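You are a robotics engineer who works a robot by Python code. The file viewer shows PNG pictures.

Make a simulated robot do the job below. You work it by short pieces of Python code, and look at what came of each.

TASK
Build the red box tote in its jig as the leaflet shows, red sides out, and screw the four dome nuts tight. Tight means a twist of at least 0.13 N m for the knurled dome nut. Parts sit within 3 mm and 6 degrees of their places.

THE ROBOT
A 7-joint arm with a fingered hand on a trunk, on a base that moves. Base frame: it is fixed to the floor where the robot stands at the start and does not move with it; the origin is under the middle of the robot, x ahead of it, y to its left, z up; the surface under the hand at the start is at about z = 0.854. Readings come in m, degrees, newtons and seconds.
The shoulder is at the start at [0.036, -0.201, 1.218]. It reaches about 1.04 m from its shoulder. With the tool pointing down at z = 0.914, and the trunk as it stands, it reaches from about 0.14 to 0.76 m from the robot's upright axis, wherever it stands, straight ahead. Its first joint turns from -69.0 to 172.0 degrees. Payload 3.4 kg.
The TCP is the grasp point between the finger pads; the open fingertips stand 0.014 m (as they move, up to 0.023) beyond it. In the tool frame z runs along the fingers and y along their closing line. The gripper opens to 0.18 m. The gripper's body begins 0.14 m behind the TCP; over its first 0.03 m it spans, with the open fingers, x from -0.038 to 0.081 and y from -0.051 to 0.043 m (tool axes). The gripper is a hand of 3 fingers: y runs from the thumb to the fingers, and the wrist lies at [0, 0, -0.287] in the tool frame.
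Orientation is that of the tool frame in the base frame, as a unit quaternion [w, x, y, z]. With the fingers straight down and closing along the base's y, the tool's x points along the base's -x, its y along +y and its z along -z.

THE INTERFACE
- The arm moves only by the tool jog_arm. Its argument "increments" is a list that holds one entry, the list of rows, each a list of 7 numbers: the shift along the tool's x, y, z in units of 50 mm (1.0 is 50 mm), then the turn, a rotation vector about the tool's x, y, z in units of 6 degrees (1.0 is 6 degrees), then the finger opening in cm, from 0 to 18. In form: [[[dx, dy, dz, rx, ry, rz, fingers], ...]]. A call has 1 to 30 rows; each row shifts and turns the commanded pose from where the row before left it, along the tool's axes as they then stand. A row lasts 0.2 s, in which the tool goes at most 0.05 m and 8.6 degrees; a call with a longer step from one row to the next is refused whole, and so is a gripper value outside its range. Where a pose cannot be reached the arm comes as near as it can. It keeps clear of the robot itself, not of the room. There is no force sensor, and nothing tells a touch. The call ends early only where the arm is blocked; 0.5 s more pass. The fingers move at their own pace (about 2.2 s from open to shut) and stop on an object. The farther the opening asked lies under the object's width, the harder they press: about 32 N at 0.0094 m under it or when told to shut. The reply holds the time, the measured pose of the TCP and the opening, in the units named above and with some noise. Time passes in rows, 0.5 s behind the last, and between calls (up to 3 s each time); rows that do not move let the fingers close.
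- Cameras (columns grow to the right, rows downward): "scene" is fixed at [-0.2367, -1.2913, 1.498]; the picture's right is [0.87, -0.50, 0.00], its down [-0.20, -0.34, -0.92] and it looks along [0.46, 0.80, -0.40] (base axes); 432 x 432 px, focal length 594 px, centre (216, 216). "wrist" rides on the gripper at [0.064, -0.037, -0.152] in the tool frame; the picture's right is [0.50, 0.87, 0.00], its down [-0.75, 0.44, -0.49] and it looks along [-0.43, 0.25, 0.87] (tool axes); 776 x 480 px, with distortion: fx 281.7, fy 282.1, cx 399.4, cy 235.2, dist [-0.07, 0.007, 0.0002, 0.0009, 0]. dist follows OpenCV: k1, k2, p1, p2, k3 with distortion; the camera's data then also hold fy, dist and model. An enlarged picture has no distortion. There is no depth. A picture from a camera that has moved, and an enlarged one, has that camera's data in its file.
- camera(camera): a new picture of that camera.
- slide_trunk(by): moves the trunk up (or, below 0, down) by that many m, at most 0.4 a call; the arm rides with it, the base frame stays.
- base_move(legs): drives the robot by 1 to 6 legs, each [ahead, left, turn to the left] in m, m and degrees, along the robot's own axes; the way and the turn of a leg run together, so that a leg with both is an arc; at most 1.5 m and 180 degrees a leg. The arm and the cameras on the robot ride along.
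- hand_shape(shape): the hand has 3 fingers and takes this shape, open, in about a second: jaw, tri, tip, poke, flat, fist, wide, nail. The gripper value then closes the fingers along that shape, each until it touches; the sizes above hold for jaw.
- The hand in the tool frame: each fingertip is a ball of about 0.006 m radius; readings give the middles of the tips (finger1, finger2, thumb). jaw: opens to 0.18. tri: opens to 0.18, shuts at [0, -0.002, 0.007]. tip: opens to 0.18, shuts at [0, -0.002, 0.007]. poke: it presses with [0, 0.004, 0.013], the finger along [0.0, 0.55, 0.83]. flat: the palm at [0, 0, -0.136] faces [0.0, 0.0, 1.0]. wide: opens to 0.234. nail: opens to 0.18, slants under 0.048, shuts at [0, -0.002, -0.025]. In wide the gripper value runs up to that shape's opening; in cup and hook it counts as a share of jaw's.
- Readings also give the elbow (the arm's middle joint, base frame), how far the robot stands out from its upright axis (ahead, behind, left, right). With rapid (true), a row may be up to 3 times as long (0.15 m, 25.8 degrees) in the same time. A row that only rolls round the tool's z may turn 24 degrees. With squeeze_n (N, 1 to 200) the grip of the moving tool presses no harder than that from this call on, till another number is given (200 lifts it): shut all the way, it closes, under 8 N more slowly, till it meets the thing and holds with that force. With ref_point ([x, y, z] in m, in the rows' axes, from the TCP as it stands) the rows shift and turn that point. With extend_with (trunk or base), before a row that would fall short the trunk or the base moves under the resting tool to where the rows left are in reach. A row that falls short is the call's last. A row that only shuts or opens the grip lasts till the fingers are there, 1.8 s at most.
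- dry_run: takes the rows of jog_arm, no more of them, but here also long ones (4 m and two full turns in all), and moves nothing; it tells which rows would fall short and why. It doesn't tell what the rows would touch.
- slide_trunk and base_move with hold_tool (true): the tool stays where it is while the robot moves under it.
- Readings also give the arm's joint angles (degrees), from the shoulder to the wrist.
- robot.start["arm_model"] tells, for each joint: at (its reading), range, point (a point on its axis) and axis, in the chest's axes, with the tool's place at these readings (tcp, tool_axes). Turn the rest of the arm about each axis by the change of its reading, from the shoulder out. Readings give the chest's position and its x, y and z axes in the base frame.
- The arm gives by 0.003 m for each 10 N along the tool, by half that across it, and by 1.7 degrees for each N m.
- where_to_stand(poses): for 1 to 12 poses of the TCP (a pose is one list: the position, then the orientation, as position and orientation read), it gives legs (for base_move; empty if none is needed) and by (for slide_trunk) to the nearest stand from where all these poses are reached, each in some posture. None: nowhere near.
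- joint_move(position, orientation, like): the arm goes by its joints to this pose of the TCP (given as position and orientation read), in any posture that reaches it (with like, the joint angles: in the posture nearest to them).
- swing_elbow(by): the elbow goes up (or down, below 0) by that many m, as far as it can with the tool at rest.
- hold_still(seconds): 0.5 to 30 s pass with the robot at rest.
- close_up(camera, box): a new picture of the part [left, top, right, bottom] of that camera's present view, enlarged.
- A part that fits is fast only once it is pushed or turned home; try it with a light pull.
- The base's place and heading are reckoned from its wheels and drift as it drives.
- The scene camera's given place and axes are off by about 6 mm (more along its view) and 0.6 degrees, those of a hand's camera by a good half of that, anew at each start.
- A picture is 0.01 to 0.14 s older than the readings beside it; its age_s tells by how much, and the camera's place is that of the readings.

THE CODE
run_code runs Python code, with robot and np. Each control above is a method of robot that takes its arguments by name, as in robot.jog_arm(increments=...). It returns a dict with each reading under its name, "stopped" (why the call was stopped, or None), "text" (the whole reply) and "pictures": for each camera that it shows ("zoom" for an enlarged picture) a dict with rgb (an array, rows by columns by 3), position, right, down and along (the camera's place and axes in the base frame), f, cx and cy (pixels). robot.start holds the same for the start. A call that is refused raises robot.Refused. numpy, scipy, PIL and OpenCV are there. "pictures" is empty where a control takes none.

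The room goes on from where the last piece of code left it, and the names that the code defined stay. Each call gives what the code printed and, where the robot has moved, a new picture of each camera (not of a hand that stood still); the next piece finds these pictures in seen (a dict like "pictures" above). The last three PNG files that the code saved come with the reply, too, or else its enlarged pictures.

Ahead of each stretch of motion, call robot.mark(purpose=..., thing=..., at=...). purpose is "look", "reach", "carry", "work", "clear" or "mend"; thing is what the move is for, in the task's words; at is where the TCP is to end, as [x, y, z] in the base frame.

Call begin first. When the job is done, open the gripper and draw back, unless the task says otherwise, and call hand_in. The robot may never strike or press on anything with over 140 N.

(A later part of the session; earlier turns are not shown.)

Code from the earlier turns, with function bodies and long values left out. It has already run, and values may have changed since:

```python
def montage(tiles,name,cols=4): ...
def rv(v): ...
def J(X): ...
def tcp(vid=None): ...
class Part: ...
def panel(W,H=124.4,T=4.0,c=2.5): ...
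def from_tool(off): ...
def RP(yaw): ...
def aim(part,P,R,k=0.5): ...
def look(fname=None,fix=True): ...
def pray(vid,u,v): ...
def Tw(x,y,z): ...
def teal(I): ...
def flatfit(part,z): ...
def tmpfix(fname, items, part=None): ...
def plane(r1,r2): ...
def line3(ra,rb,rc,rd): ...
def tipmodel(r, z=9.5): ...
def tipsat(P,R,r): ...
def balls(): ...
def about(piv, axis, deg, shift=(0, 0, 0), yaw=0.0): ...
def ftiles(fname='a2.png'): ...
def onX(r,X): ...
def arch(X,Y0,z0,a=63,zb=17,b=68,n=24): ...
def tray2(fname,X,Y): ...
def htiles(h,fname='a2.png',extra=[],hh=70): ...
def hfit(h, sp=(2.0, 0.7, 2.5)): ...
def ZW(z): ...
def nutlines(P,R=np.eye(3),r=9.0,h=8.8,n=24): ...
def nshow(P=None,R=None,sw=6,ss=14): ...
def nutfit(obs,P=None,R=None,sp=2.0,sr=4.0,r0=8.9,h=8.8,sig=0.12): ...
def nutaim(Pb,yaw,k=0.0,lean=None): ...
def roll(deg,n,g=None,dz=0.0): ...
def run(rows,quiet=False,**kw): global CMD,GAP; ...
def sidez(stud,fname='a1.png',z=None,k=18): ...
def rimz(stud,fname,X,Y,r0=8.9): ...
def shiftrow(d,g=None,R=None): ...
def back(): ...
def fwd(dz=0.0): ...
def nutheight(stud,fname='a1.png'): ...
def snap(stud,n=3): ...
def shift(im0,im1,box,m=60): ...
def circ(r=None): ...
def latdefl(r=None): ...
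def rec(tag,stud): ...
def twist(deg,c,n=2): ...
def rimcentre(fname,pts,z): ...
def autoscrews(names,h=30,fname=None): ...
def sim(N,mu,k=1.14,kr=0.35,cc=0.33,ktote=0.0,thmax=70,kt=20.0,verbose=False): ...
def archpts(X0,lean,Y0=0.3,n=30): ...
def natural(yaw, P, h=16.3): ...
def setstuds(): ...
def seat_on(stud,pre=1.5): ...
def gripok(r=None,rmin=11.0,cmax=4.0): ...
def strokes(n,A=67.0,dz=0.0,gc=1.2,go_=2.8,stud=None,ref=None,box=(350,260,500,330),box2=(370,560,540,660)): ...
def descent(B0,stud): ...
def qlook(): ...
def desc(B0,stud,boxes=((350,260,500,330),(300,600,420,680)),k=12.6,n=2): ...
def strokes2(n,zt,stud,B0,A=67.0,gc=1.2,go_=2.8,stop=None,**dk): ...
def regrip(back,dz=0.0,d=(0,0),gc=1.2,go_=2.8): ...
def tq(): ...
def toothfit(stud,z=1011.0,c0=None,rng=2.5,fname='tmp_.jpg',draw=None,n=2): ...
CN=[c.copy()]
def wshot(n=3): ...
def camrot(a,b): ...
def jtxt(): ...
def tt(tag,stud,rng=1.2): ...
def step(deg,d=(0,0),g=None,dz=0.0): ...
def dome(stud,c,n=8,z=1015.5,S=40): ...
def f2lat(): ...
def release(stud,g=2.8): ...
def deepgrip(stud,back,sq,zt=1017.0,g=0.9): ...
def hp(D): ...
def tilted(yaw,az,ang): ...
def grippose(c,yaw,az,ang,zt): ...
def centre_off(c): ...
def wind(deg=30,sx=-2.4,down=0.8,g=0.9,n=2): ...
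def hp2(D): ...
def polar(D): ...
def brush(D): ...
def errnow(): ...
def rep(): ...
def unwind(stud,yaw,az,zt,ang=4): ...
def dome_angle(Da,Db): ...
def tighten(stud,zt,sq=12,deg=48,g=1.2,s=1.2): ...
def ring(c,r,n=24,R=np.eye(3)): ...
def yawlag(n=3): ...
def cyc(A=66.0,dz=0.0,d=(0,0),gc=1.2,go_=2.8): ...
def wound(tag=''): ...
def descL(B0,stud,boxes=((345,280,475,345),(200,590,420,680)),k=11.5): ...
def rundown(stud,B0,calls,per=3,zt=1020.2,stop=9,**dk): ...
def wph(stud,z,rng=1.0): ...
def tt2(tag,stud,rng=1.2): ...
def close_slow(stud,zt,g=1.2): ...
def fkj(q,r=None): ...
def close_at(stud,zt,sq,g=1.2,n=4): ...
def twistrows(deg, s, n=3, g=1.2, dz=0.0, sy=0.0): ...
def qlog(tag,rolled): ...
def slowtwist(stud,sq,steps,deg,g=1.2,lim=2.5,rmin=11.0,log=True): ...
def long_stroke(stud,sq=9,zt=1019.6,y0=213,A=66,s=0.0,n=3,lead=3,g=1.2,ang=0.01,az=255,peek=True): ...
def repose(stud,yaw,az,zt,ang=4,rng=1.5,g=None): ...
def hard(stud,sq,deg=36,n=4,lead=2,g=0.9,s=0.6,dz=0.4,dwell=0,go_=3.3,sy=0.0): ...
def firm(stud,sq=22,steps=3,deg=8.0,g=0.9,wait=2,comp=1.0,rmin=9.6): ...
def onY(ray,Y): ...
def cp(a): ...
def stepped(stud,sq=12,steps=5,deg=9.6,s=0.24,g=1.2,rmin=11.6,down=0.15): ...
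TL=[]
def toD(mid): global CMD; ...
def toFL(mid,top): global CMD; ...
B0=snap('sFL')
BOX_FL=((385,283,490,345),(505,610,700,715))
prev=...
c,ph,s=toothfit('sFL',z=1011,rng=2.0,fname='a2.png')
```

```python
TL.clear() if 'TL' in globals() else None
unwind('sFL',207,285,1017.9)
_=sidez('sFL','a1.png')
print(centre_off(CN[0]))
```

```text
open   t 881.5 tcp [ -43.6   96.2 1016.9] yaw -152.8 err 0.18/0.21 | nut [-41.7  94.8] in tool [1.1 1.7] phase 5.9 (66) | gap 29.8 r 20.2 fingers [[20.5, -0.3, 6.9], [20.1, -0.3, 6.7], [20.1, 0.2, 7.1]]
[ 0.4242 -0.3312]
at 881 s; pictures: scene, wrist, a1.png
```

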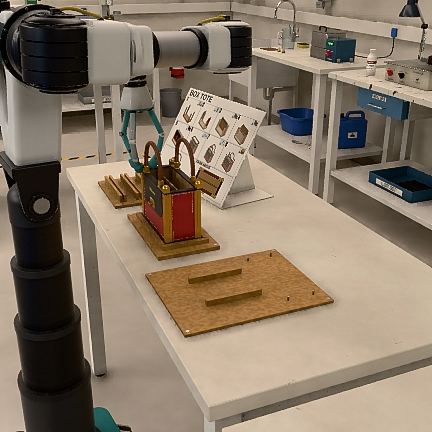

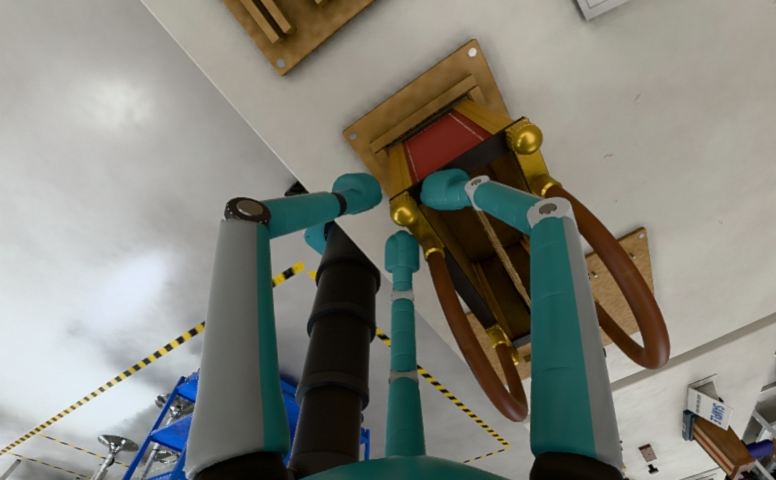

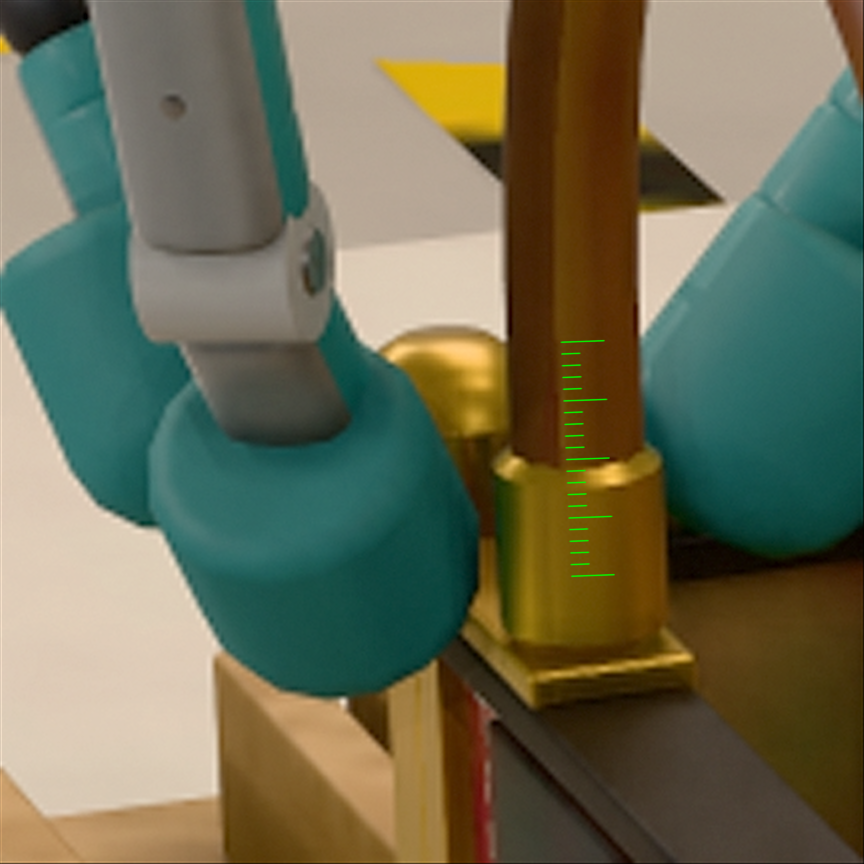

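```python
TL.clear()
if close_at('sFL',1017.7,7.5): stepped('sFL')
montage(TL,'a2.png',4)
_=sidez('sFL','a1.png')
```

```text
shut  t 883.0 tcp [ -43.3   96.2 1017.6] yaw 205.7 lag 0.20 | nut [-41.9  94.9] tool [0.8 1.4] ph 5.8 (36) | r 12.8 f2 1.49 [[13.5, 0.3, 6.8], [13.4, 1.8, 7.1], [11.0, -0.7, 5.6]]
+9    t 884.2 tcp [ -43.3   96.7 1017.5] yaw 196.0 lag 0.43 | nut [-40.6  95.3] tool [2.2 1.7] ph 5.8 (33) | r 12.4 f2 0.07 [[15.0, -1.5, 7.5], [10.6, 0.7, 5.9], [11.1, 0.6, 4.8]]
+19   t 884.9 tcp [ -43.2   97.1 1017.4] yaw 186.4 lag 0.35 | nut [-40.9  95.2] tool [2.  1.6] ph 5.8 (32) | r 12.3 f2 -0.71 [[14.7, -1.8, 6.1], [10.9, -1.0, 5.3], [11.1, 0.6, 4.8]]
+28   t 885.7 tcp [ -43.    97.  1017.4] yaw 177.0 lag 0.57 | nut [-41.3  95.1] tool [1.7 1.4] ph 13.8 (34) | r 12.2 f2 1.42 [[14.2, -2.9, 5.7], [10.9, -1.0, 5.3], [11.1, 0.6, 4.8]]
+38   t 886.5 tcp [ -42.7   97.1 1017.2] yaw 167.2 lag 0.31 | nut [-42.   94.9] tool [1.  1.6] ph 7.1 (37) | r 12.4 f2 -0.03 [[14.2, -2.9, 5.7], [11.4, -0.2, 6.1], [11.1, 0.6, 4.8]]
+48   t 887.4 tcp [ -43.3   97.4 1017.4] yaw 157.7 lag 0.40 | nut [-43.2  94.9] tool [0.8 2. ] ph 6.9 (37) | r 12.1 f2 -1.95 [[13.0, -2.2, 5.9], [12.1, -0.9, 6.1], [10.8, -0.9, 6.0]]
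let go t 888.7 tcp [ -44.1   95.6 1017.5] yaw 157.4 lag 0.13 | nut [-42.2  94.9] tool [ 1.7 -0.4] ph 6.8 (78) | r 22.6 f2 -1.95 [[22.8, -0.6, 7.4], [21.9, 0.3, 7.4], [23.1, -0.2, 6.7]]
   opening 0.8 s; spring-back 0.27 deg (q7 0.2), shift [ 0.8  1.8 -0.2] -> 0.17 N m
at 889 s; pictures: scene, wrist, a2.png, a1.png
```

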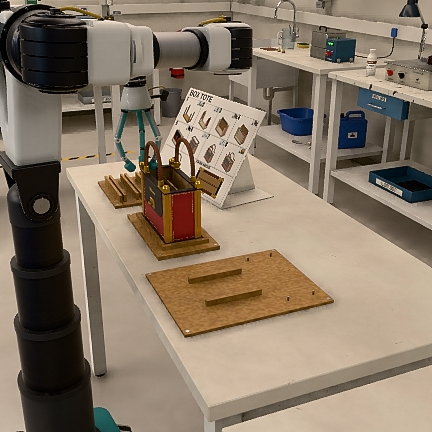

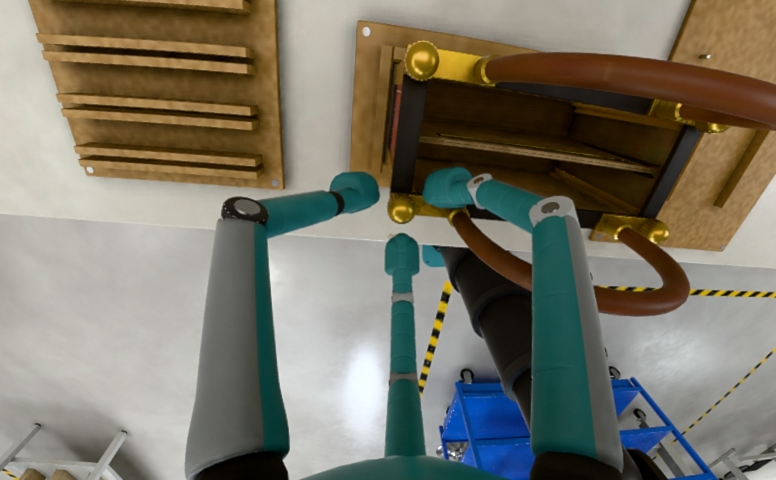

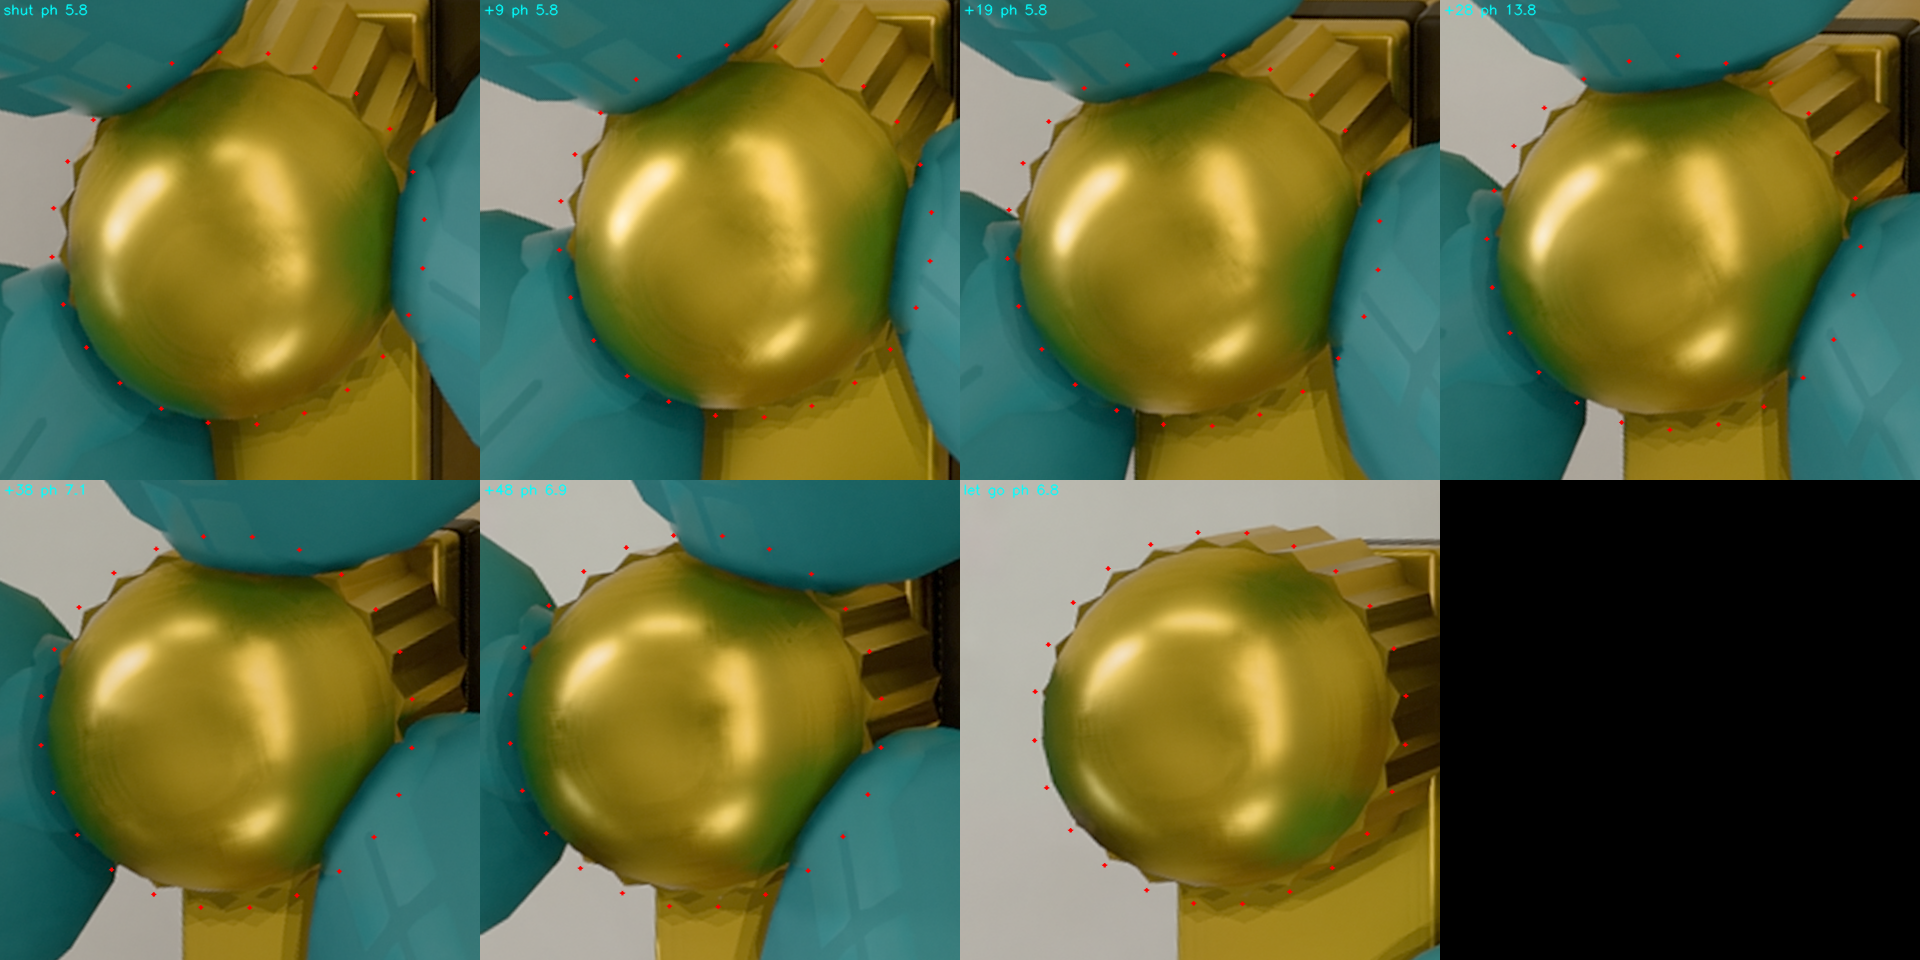

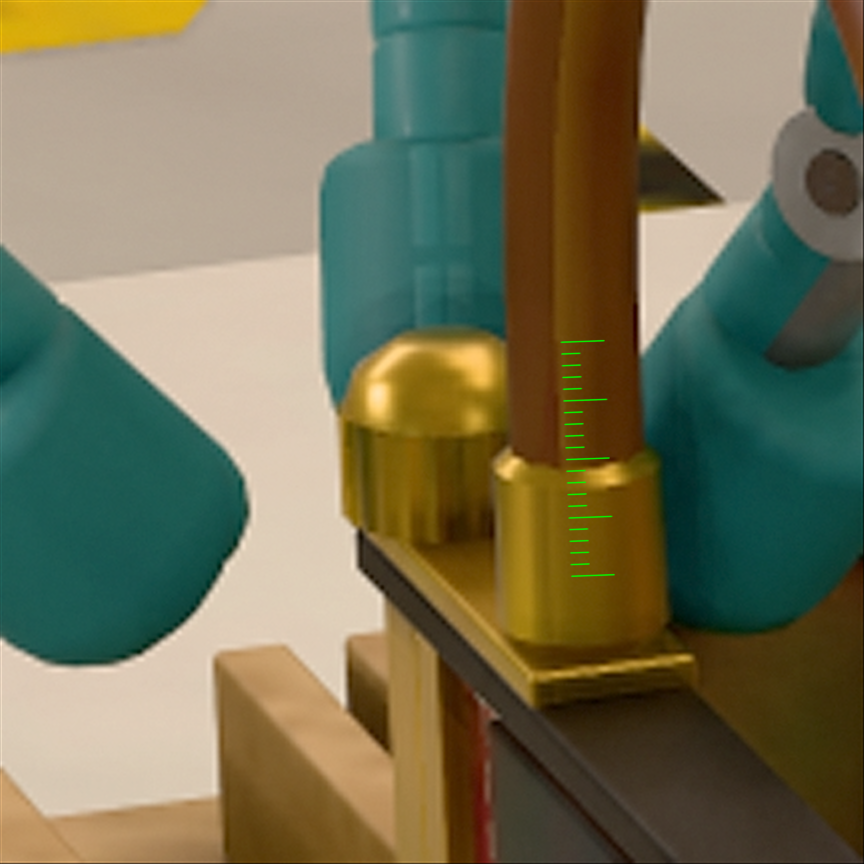

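```python
TL.clear()
repose('sFL',207,285,1017.8,g=2.9)
if close_at('sFL',1017.7,7.5): stepped('sFL')
montage(TL,'a2.png',4)
_=sidez('sFL','a1.png')
```

```text
open  t 889.8 tcp [ -42.9   96.3 1017.8] yaw 207.3 lag 0.33 | nut [-41.7  94.8] tool [0.4 1.3] ph 6.6 (65) | r 21.2 f2 0.11 [[21.1, -0.6, 8.3], [21.4, -0.9, 7.1], [20.9, -1.1, 7.7]]
shut  t 891.3 tcp [ -43.7   96.5 1017.2] yaw 205.7 lag 0.21 | nut [-42.   94.8] tool [0.9 1.8] ph 7.1 (34) | r 12.5 f2 1.39 [[13.3, -0.2, 8.1], [12.4, 1.3, 6.6], [11.6, 0.5, 5.6]]
+9    t 892.5 tcp [ -44.1   97.1 1016.9] yaw 195.9 lag 0.26 | nut [-41.8  94.9] tool [1.6 2.3] ph 6.9 (34) | r 12.4 f2 -0.64 [[14.2, -1.8, 7.4], [11.5, -0.7, 6.3], [11.2, -0.8, 5.2]]
+19   t 893.5 tcp [ -44.3   96.9 1016.8] yaw 186.1 lag 0.12 | nut [-41.9  94.9] tool [2.1 1.9] ph 4.8 (34) | r 12.1 f2 -1.17 [[13.6, 2.1, 7.5], [11.1, -1.4, 5.4], [11.2, -0.8, 5.2]]
+28   t 894.4 tcp [ -44.7   97.  1016.9] yaw 176.8 lag 0.37 | nut [-41.5  95. ] tool [3.2 1.4] ph 4.5 (36) | r 12.6 f2 0.57 [[15.3, -1.2, 7.3], [11.0, -1.8, 5.8], [11.2, -0.8, 5.2]]
+38   t 895.2 tcp [ -43.    97.4 1016.5] yaw 167.1 lag 0.27 | nut [-41.9  94.9] tool [1.4 1.9] ph 4.4 (36) | r 12.1 f2 0.54 [[14.3, -1.2, 7.5], [10.2, 0.8, 6.3], [11.2, -0.8, 5.2]]
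+48   t 896.1 tcp [ -43.1   97.9 1016.6] yaw 157.6 lag 0.32 | nut [-42.3  94.9] tool [1.6 2.1] ph 4.4 (38) | r 12.5 f2 -2.20 [[13.8, -3.9, 7.1], [11.7, -1.6, 6.3], [11.2, -0.8, 5.2]]
let go t 897.4 tcp [ -44.7   96.4 1016.4] yaw 157.4 lag 0.13 | nut [-42.2  94.9] tool [2.6 0.1] ph 4.6 (78) | r 23.1 f2 -1.88 [[23.5, 0.5, 7.8], [22.8, 0.5, 6.7], [23.0, 0.3, 6.8]]
   opening 0.8 s; spring-back 0.19 deg (q7 0.2), shift [1.6 1.5 0.2] -> 0.16 N m
at 897 s; pictures: scene, wrist, a2.png, a1.png
```

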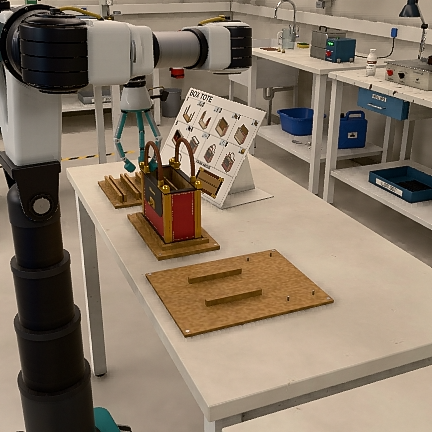

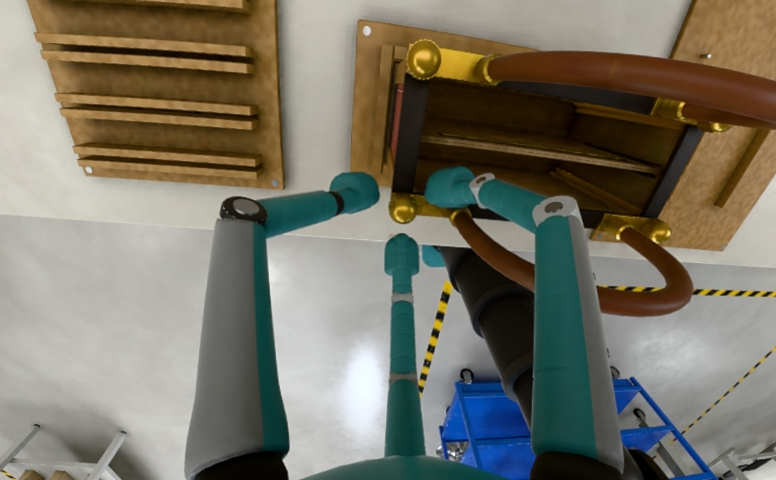

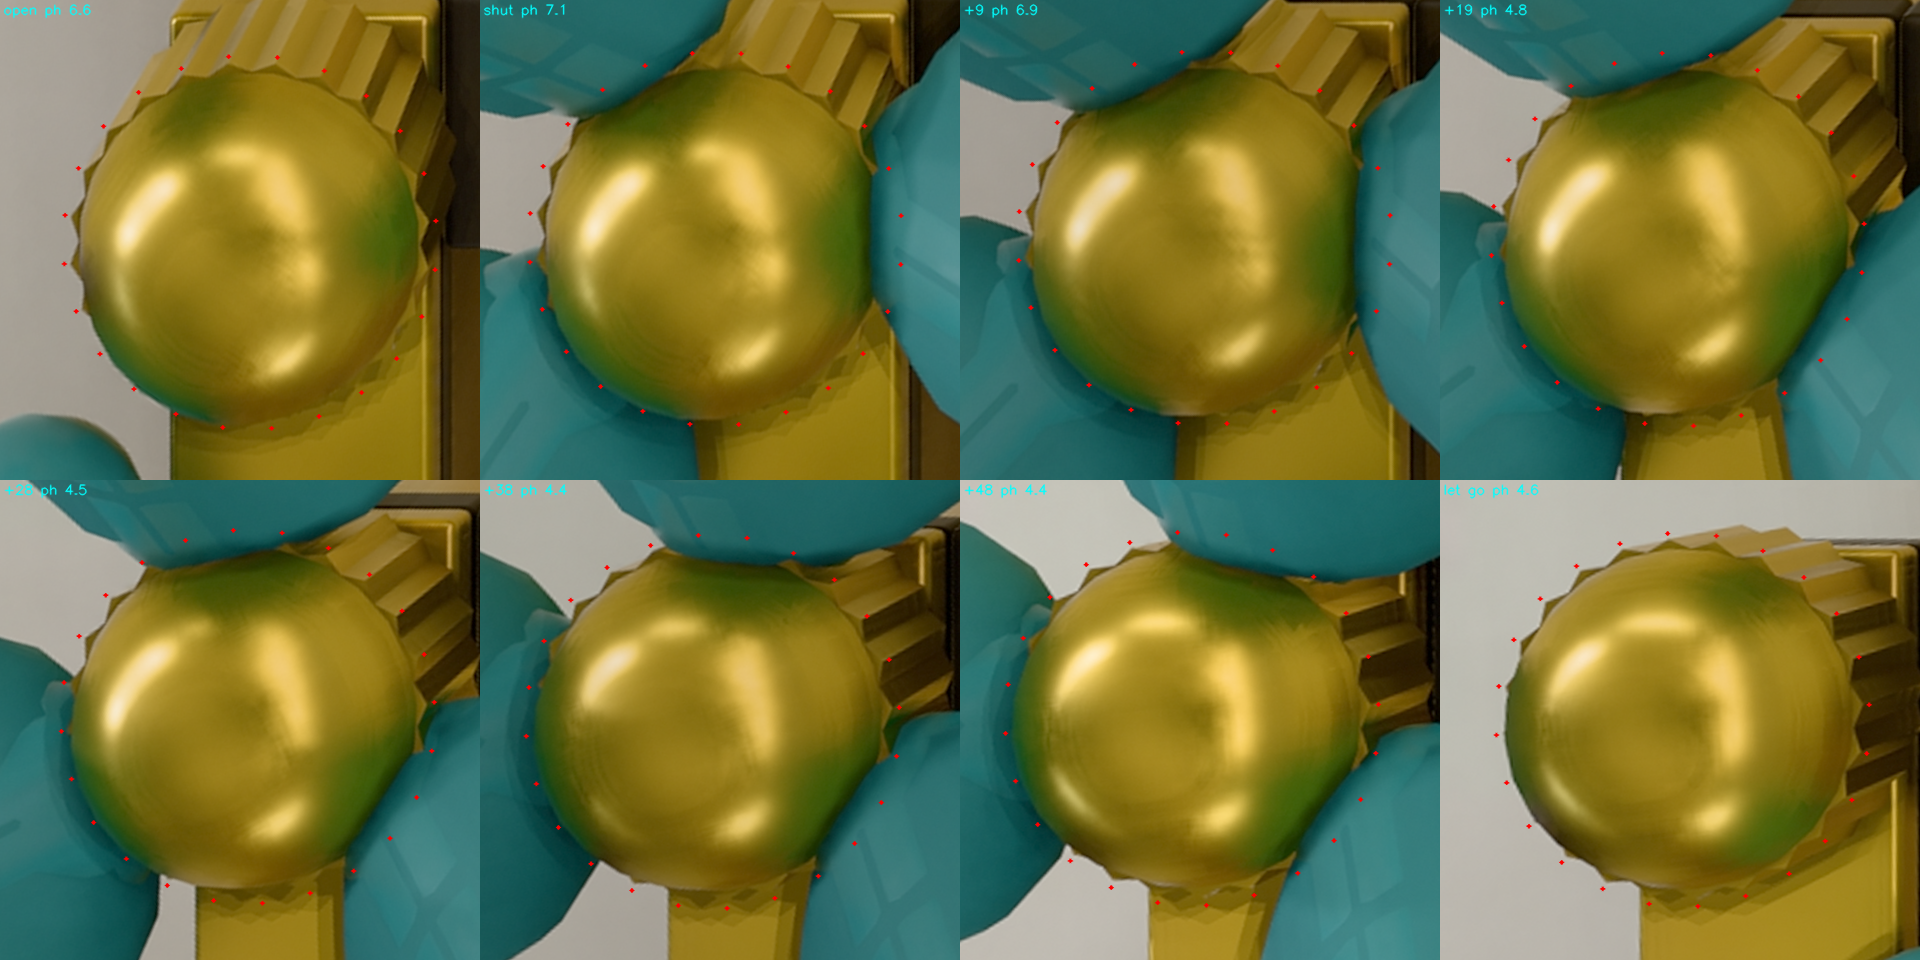

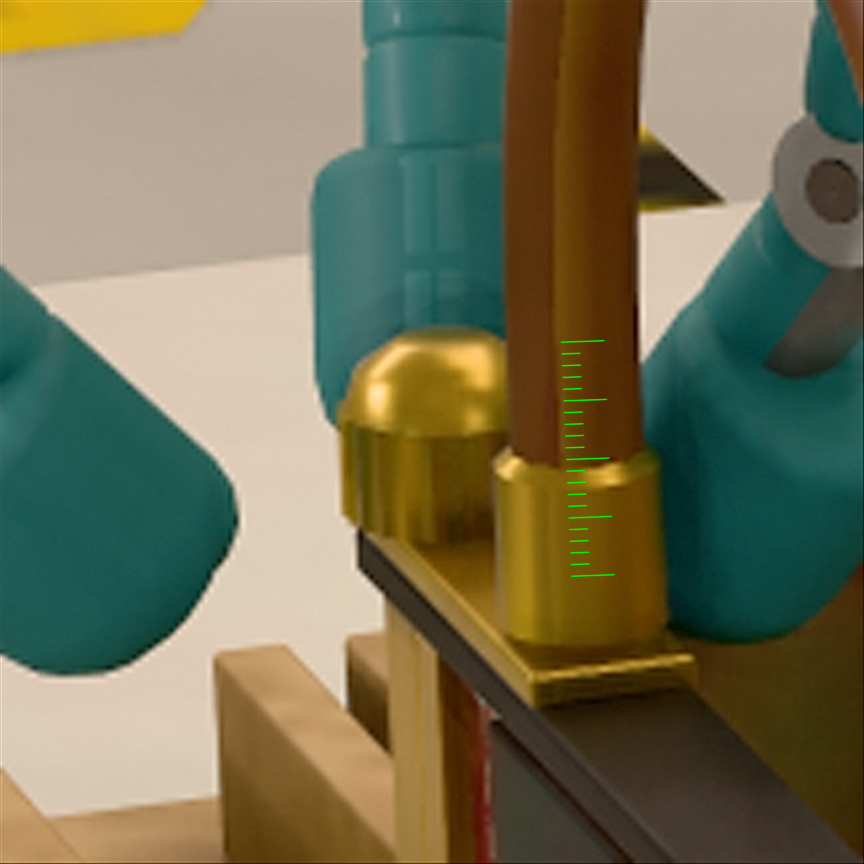

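```python
TL.clear()
repose('sFL',207,285,1018.0,g=2.9)
if close_at('sFL',1017.9,7.5): stepped('sFL',down=0.1)
montage(TL,'a2.png',4)
_=sidez('sFL','a1.png')
```

```text
open  t 898.5 tcp [ -43.3   95.7 1017.6] yaw 207.3 lag 0.30 | nut [-42.1  94.7] tool [0.6 1. ] ph 4.5 (67) | r 21.2 f2 0.11 [[22.1, -0.2, 7.7], [20.6, -0.2, 6.5], [20.8, -0.1, 6.1]]
shut  t 900.1 tcp [ -43.1   96.2 1017.6] yaw 205.6 lag 0.17 | nut [-42.1  94.9] tool [0.4 1.1] ph 4.9 (35) | r 12.8 f2 2.06 [[12.9, -0.8, 6.5], [13.0, 2.7, 5.6], [11.8, -0.3, 6.5]]
+9    t 901.3 tcp [ -43.4   96.5 1017.4] yaw 196.1 lag 0.49 | nut [-41.8  94.9] tool [1.1 1.6] ph 4.7 (35) | r 12.1 f2 0.18 [[13.3, -2.0, 6.7], [11.6, -0.3, 6.6], [11.1, -0.2, 5.3]]
+19   t 902.1 tcp [ -43.8   96.4 1017.5] yaw 186.2 lag 0.20 | nut [-41.8  94.9] tool [1.8 1.3] ph 2.5 (34) | r 12.1 f2 -0.88 [[14.0, 1.0, 6.2], [10.8, -1.7, 6.6], [11.1, -0.2, 5.3]]
+28   t 902.9 tcp [ -43.8   96.5 1017.6] yaw 177.1 lag 0.64 | nut [-41.6  95. ] tool [2.1 0.9] ph 14.2 (35) | r 12.5 f2 1.03 [[15.1, 0.2, 7.2], [9.7, -2.4, 5.5], [12.1, 0.1, 6.4]]
+38   t 903.7 tcp [ -43.    96.8 1017.2] yaw 167.3 lag 0.43 | nut [-42.  95.] tool [1.2 1.1] ph 14.5 (34) | r 12.8 f2 2.91 [[13.5, -2.2, 7.0], [11.5, 3.5, 5.4], [12.3, -0.0, 5.1]]
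+48   t 904.7 tcp [ -43.    97.6 1017.4] yaw 157.5 lag 0.27 | nut [-42.5  94.9] tool [1.1 2. ] ph 14.5 (38) | r 12.8 f2 -1.31 [[14.4, -3.4, 7.7], [11.8, 1.0, 5.9], [11.1, -0.4, 4.7]]
let go t 906.0 tcp [ -44.1   96.2 1016.8] yaw 157.3 lag 0.07 | nut [-42.1  95. ] tool [2.1 0.1] ph 14.7 (77) | r 22.4 f2 -1.77 [[23.3, 0.3, 7.0], [22.0, -0.3, 7.6], [22.0, -0.8, 7.7]]
   opening 0.8 s; spring-back 0.20 deg (q7 0.1), shift [1.2 1.4 0.6] -> 0.15 N m
at 906 s; pictures: scene, wrist, a2.png, a1.png
```

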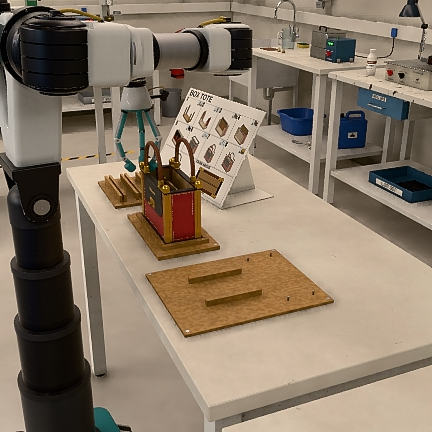

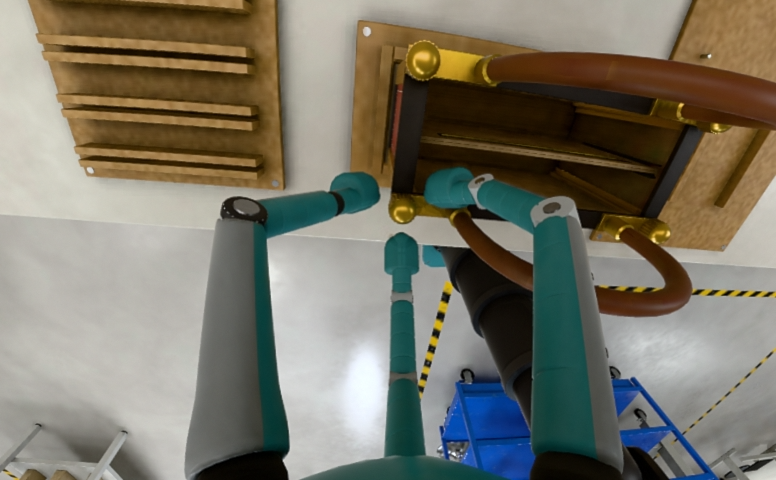

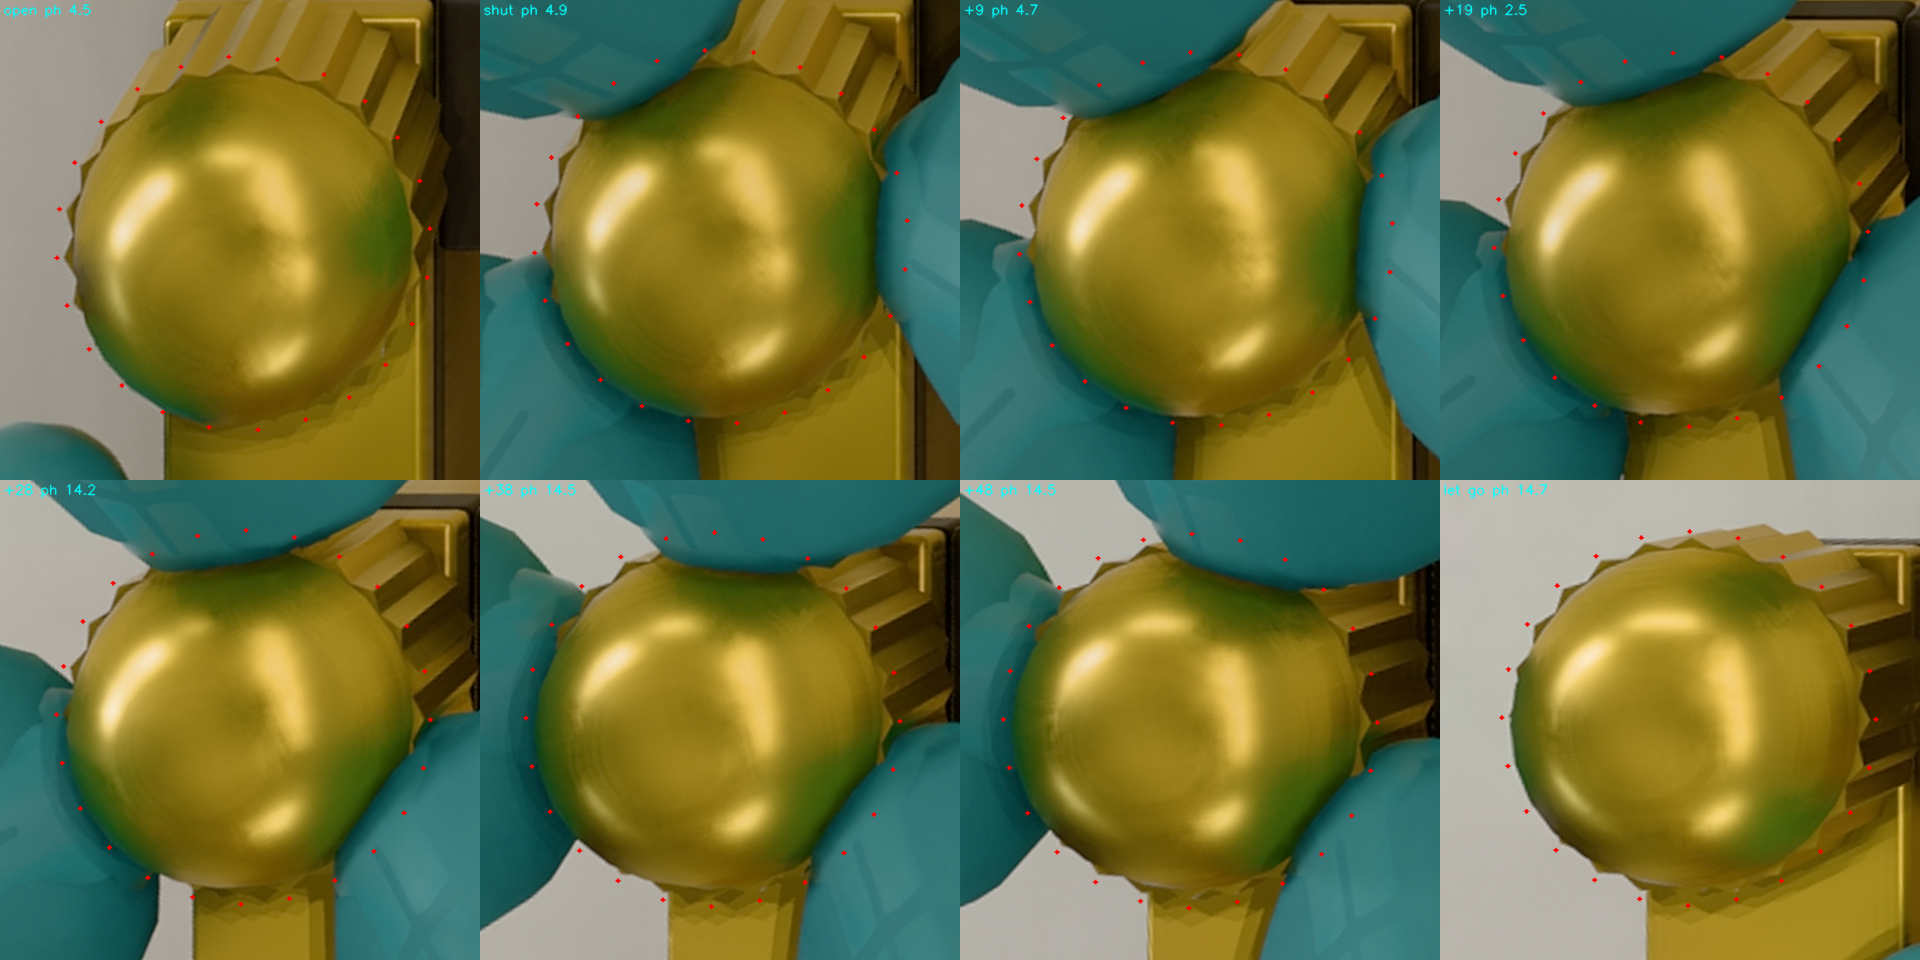

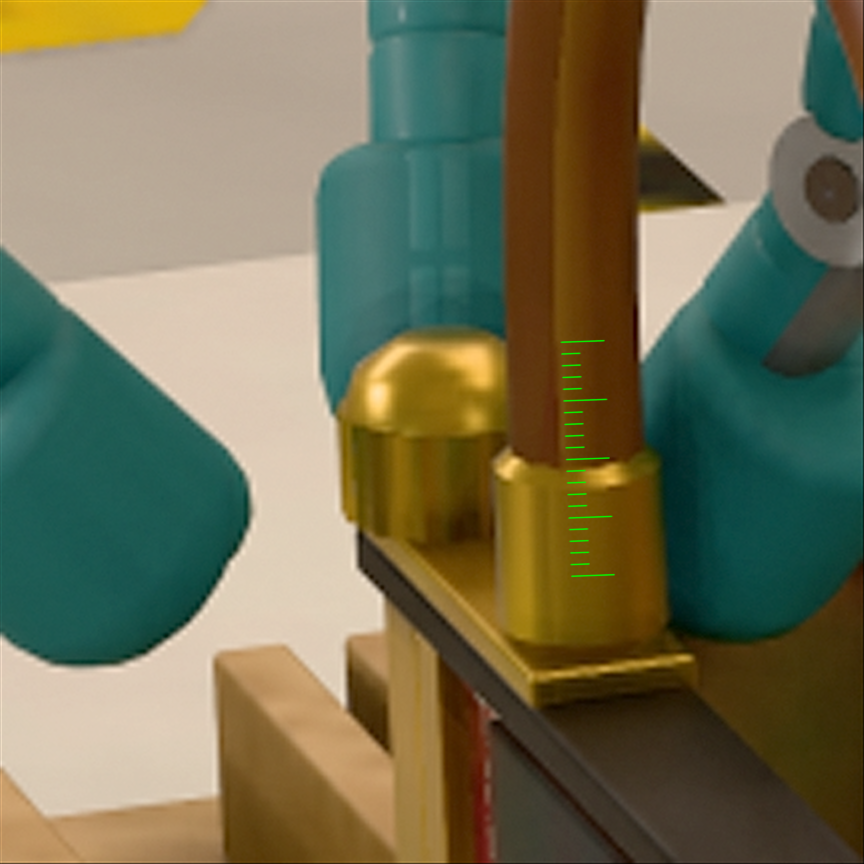

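```python
TL.clear()
repose('sFL',207,285,1018.0,g=2.9)
if close_at('sFL',1017.9,7.5): stepped('sFL',down=0.1)
montage(TL,'a2.png',4)
_=sidez('sFL','a1.png')
```

```text
open  t 907.2 tcp [ -43.   96. 1018.] yaw 207.2 lag 0.23 | nut [-41.9  94.8] tool [0.6 1.1] ph 14.5 (64) | r 20.7 f2 0.25 [[21.4, 0.2, 7.5], [20.0, 0.1, 7.2], [20.8, 0.3, 6.6]]
shut  t 908.8 tcp [ -43.    96.3 1017.8] yaw 205.6 lag 0.17 | nut [-41.7  95. ] tool [0.7 1.3] ph 14.5 (41) | r 13.7 f2 1.21 [[14.6, -0.3, 6.6], [13.3, 0.8, 5.8], [13.0, -0.5, 6.4]]
+9    t 909.9 tcp [ -43.3   96.3 1017.6] yaw 195.9 lag 0.35 | nut [-41.6  94.9] tool [1.2 1.3] ph 14.2 (36) | r 12.7 f2 -0.21 [[14.2, -2.6, 7.4], [11.0, -0.4, 5.8], [12.7, 0.1, 4.7]]
+19   t 910.7 tcp [ -43.7   96.2 1017.3] yaw 186.4 lag 0.34 | nut [-42.   94.9] tool [1.4 1.1] ph 13.5 (38) | r 12.6 f2 -1.27 [[14.0, -3.3, 6.8], [10.9, -1.1, 6.5], [12.7, 0.1, 4.7]]
+28   t 911.6 tcp [ -43.7   96.9 1017.1] yaw 177.1 lag 0.67 | nut [-41.9  94.9] tool [1.8 1.5] ph 9.6 (37) | r 12.2 f2 0.39 [[13.3, -4.6, 6.6], [11.6, -1.9, 6.6], [10.5, 0.8, 6.5]]
+38   t 912.4 tcp [ -42.6   96.6 1017.2] yaw 167.4 lag 0.55 | nut [-42.3  95. ] tool [0.4 1.2] ph 7.6 (40) | r 12.5 f2 -1.49 [[13.7, -0.2, 7.6], [11.6, -1.9, 6.6], [12.1, 0.1, 6.0]]
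+48   t 913.3 tcp [ -42.5   95.6 1017.3] yaw 157.8 lag 0.52 | nut [-43.6  95. ] tool [-1.1  0.6] ph 7.5 (42) | r 12.8 f2 -2.55 [[12.9, -2.7, 5.8], [13.1, -2.0, 6.5], [12.1, 0.1, 6.0]]
let go t 914.5 tcp [ -43.9   95.4 1017.5] yaw 157.5 lag 0.22 | nut [-42.1  94.9] tool [ 1.5 -0.6] ph 7.8 (77) | r 21.9 f2 -1.98 [[22.9, -0.7, 6.4], [21.2, 0.0, 6.7], [21.5, -0.2, 6.0]]
   opening 0.7 s; spring-back 0.30 deg (q7 0.3), shift [ 1.4  0.2 -0.2] -> 0.23 N m
at 915 s; pictures: scene, wrist, a2.png, a1.png
```

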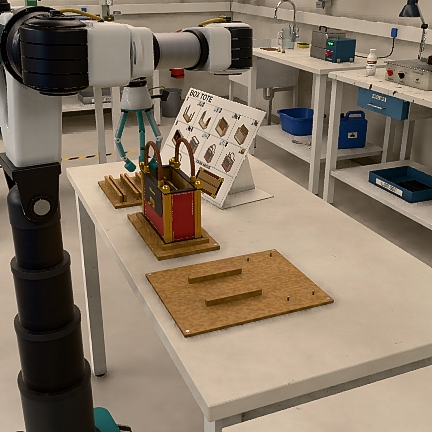

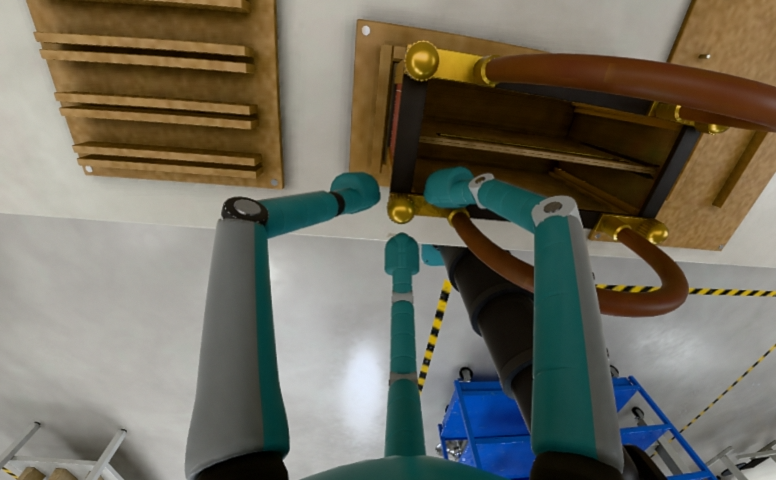

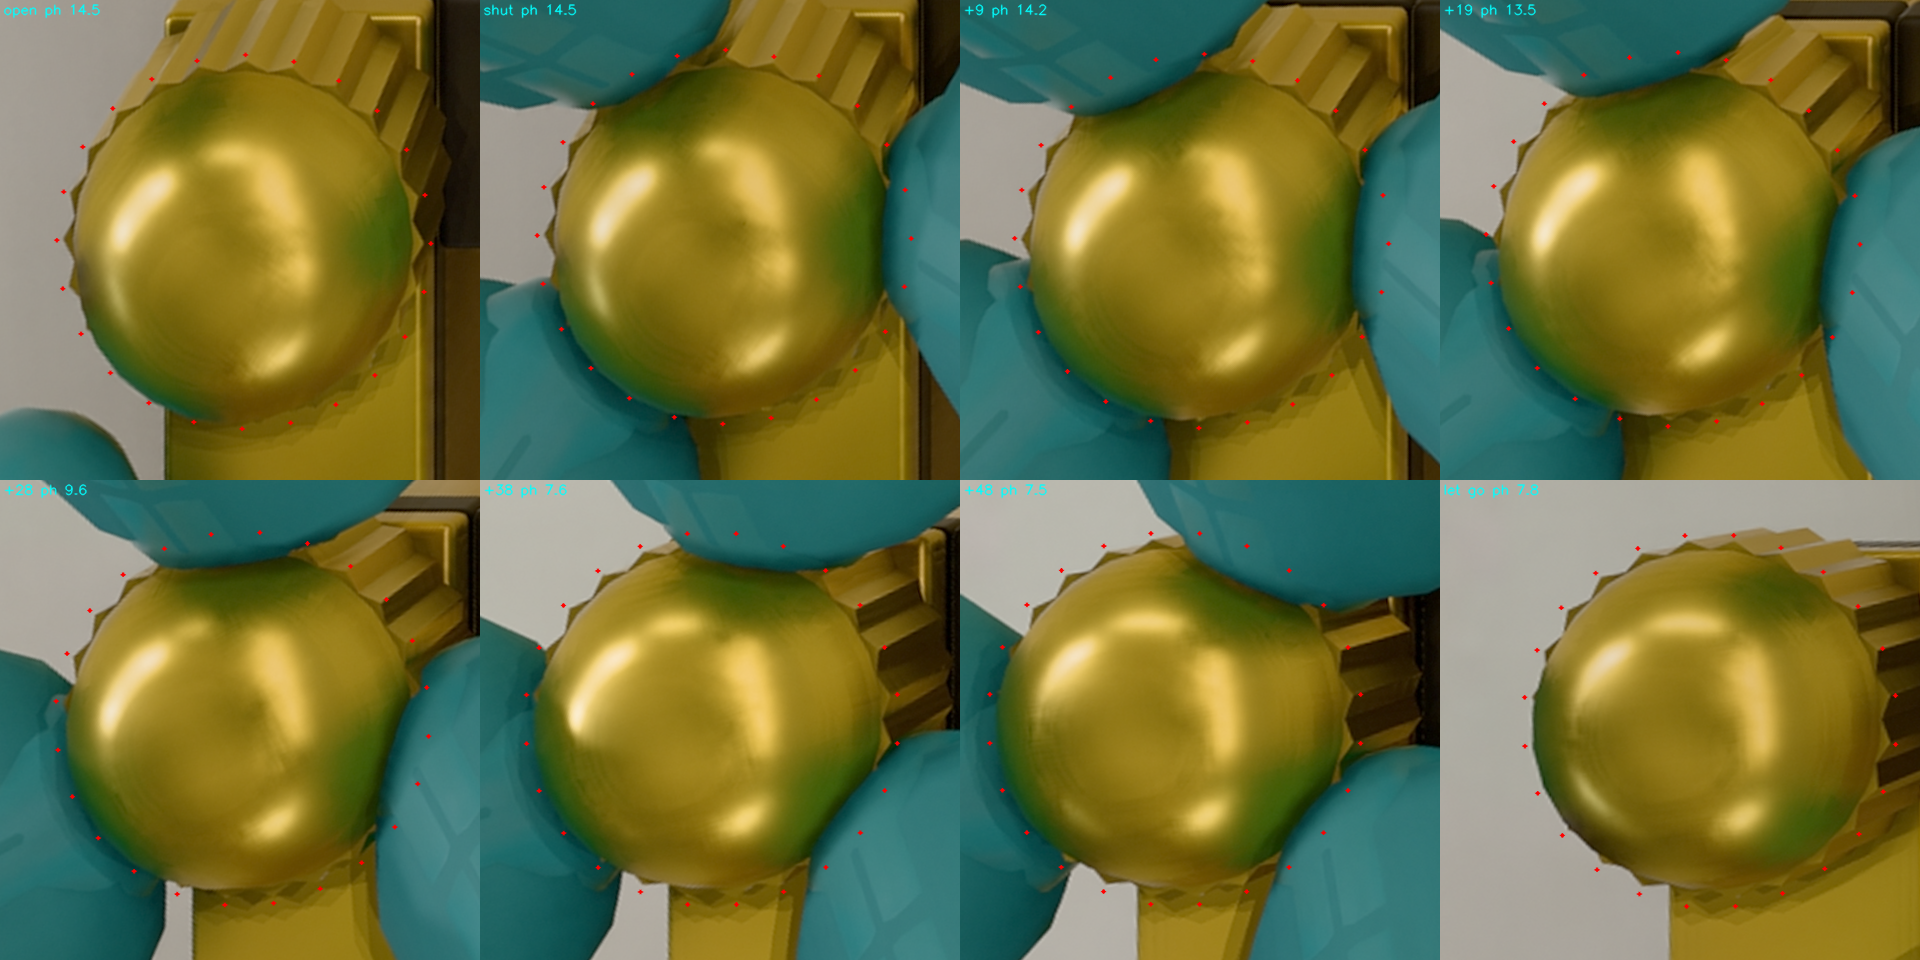

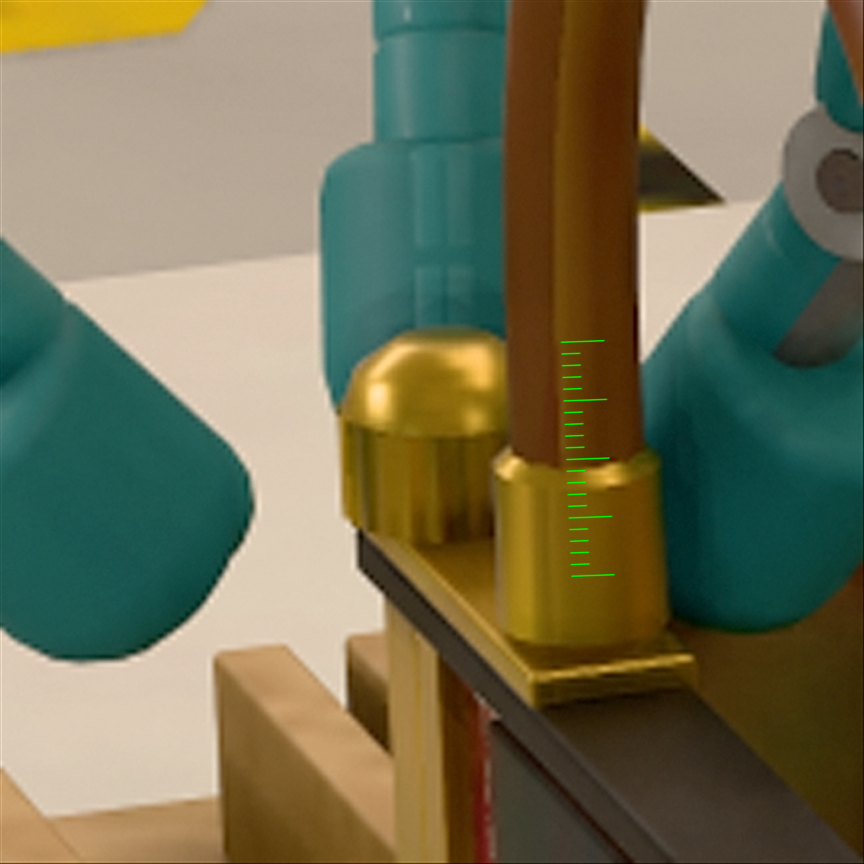

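```python
TL.clear()
repose('sFL',207,285,1018.0,g=2.9)
if close_at('sFL',1017.9,7.5): stepped('sFL',down=0.1)
montage(TL,'a2.png',4)
_=sidez('sFL','a1.png')
```

```text
open  t 915.5 tcp [ -43.    96.2 1017.7] yaw 207.1 lag 0.11 | nut [-41.8  94.9] tool [0.5 1.2] ph 7.3 (65) | r 20.8 f2 0.25 [[21.0, -0.2, 7.4], [20.6, 0.5, 6.5], [20.8, 0.2, 6.3]]
shut  t 917.1 tcp [ -43.7   96.7 1017.5] yaw 205.7 lag 0.27 | nut [-41.9  94.7] tool [0.9 2.1] ph 7.6 (41) | r 13.9 f2 0.96 [[14.6, -1.3, 6.9], [14.1, 0.8, 7.1], [12.6, -0.3, 7.3]]
+9    t 918.2 tcp [ -43.7   96.7 1017.2] yaw 195.9 lag 0.30 | nut [-41.9  94.8] tool [1.3 1.9] ph 7.8 (35) | r 12.7 f2 -0.28 [[14.4, -0.8, 6.0], [12.2, -0.8, 5.0], [11.3, -0.4, 6.2]]
+19   t 919.0 tcp [ -43.8   97.3 1016.7] yaw 186.4 lag 0.39 | nut [-41.9  95. ] tool [1.5 2.1] ph 8.2 (32) | r 12.7 f2 -1.10 [[14.3, -2.2, 5.8], [12.3, -1.8, 6.3], [11.1, 0.8, 5.0]]
+28   t 919.9 tcp [ -43.6   97.7 1016.7] yaw 177.0 lag 0.55 | nut [-41.9  95. ] tool [1.7 2.3] ph 6.0 (35) | r 12.2 f2 0.18 [[14.0, -3.4, 6.5], [12.0, -3.2, 5.2], [9.4, -0.2, 6.0]]
+38   t 920.8 tcp [ -43.6   97.6 1017.5] yaw 167.1 lag 0.22 | nut [-42.5  94.8] tool [1.5 2. ] ph 9.1 (3) | r 12.0 f2 4.86 [[13.8, 0.1, 6.7], [10.8, 3.9, 6.3], [9.3, 0.2, 5.0]]
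+48   t 922.2 tcp [ -43.9   99.2 1018.1] yaw 157.3 lag 0.01 | nut [-42.   94.2] tool [3.4 3.5] ph 1.8 (10) | r 10.3 f2 -0.14 [[9.4, 0.0, 5.5], [3.6, 9.6, 3.9], [8.5, -0.4, 6.3]]
enough
GRIP LOST, not opening
at 922 s; pictures: scene, wrist, a2.png, a1.png
```

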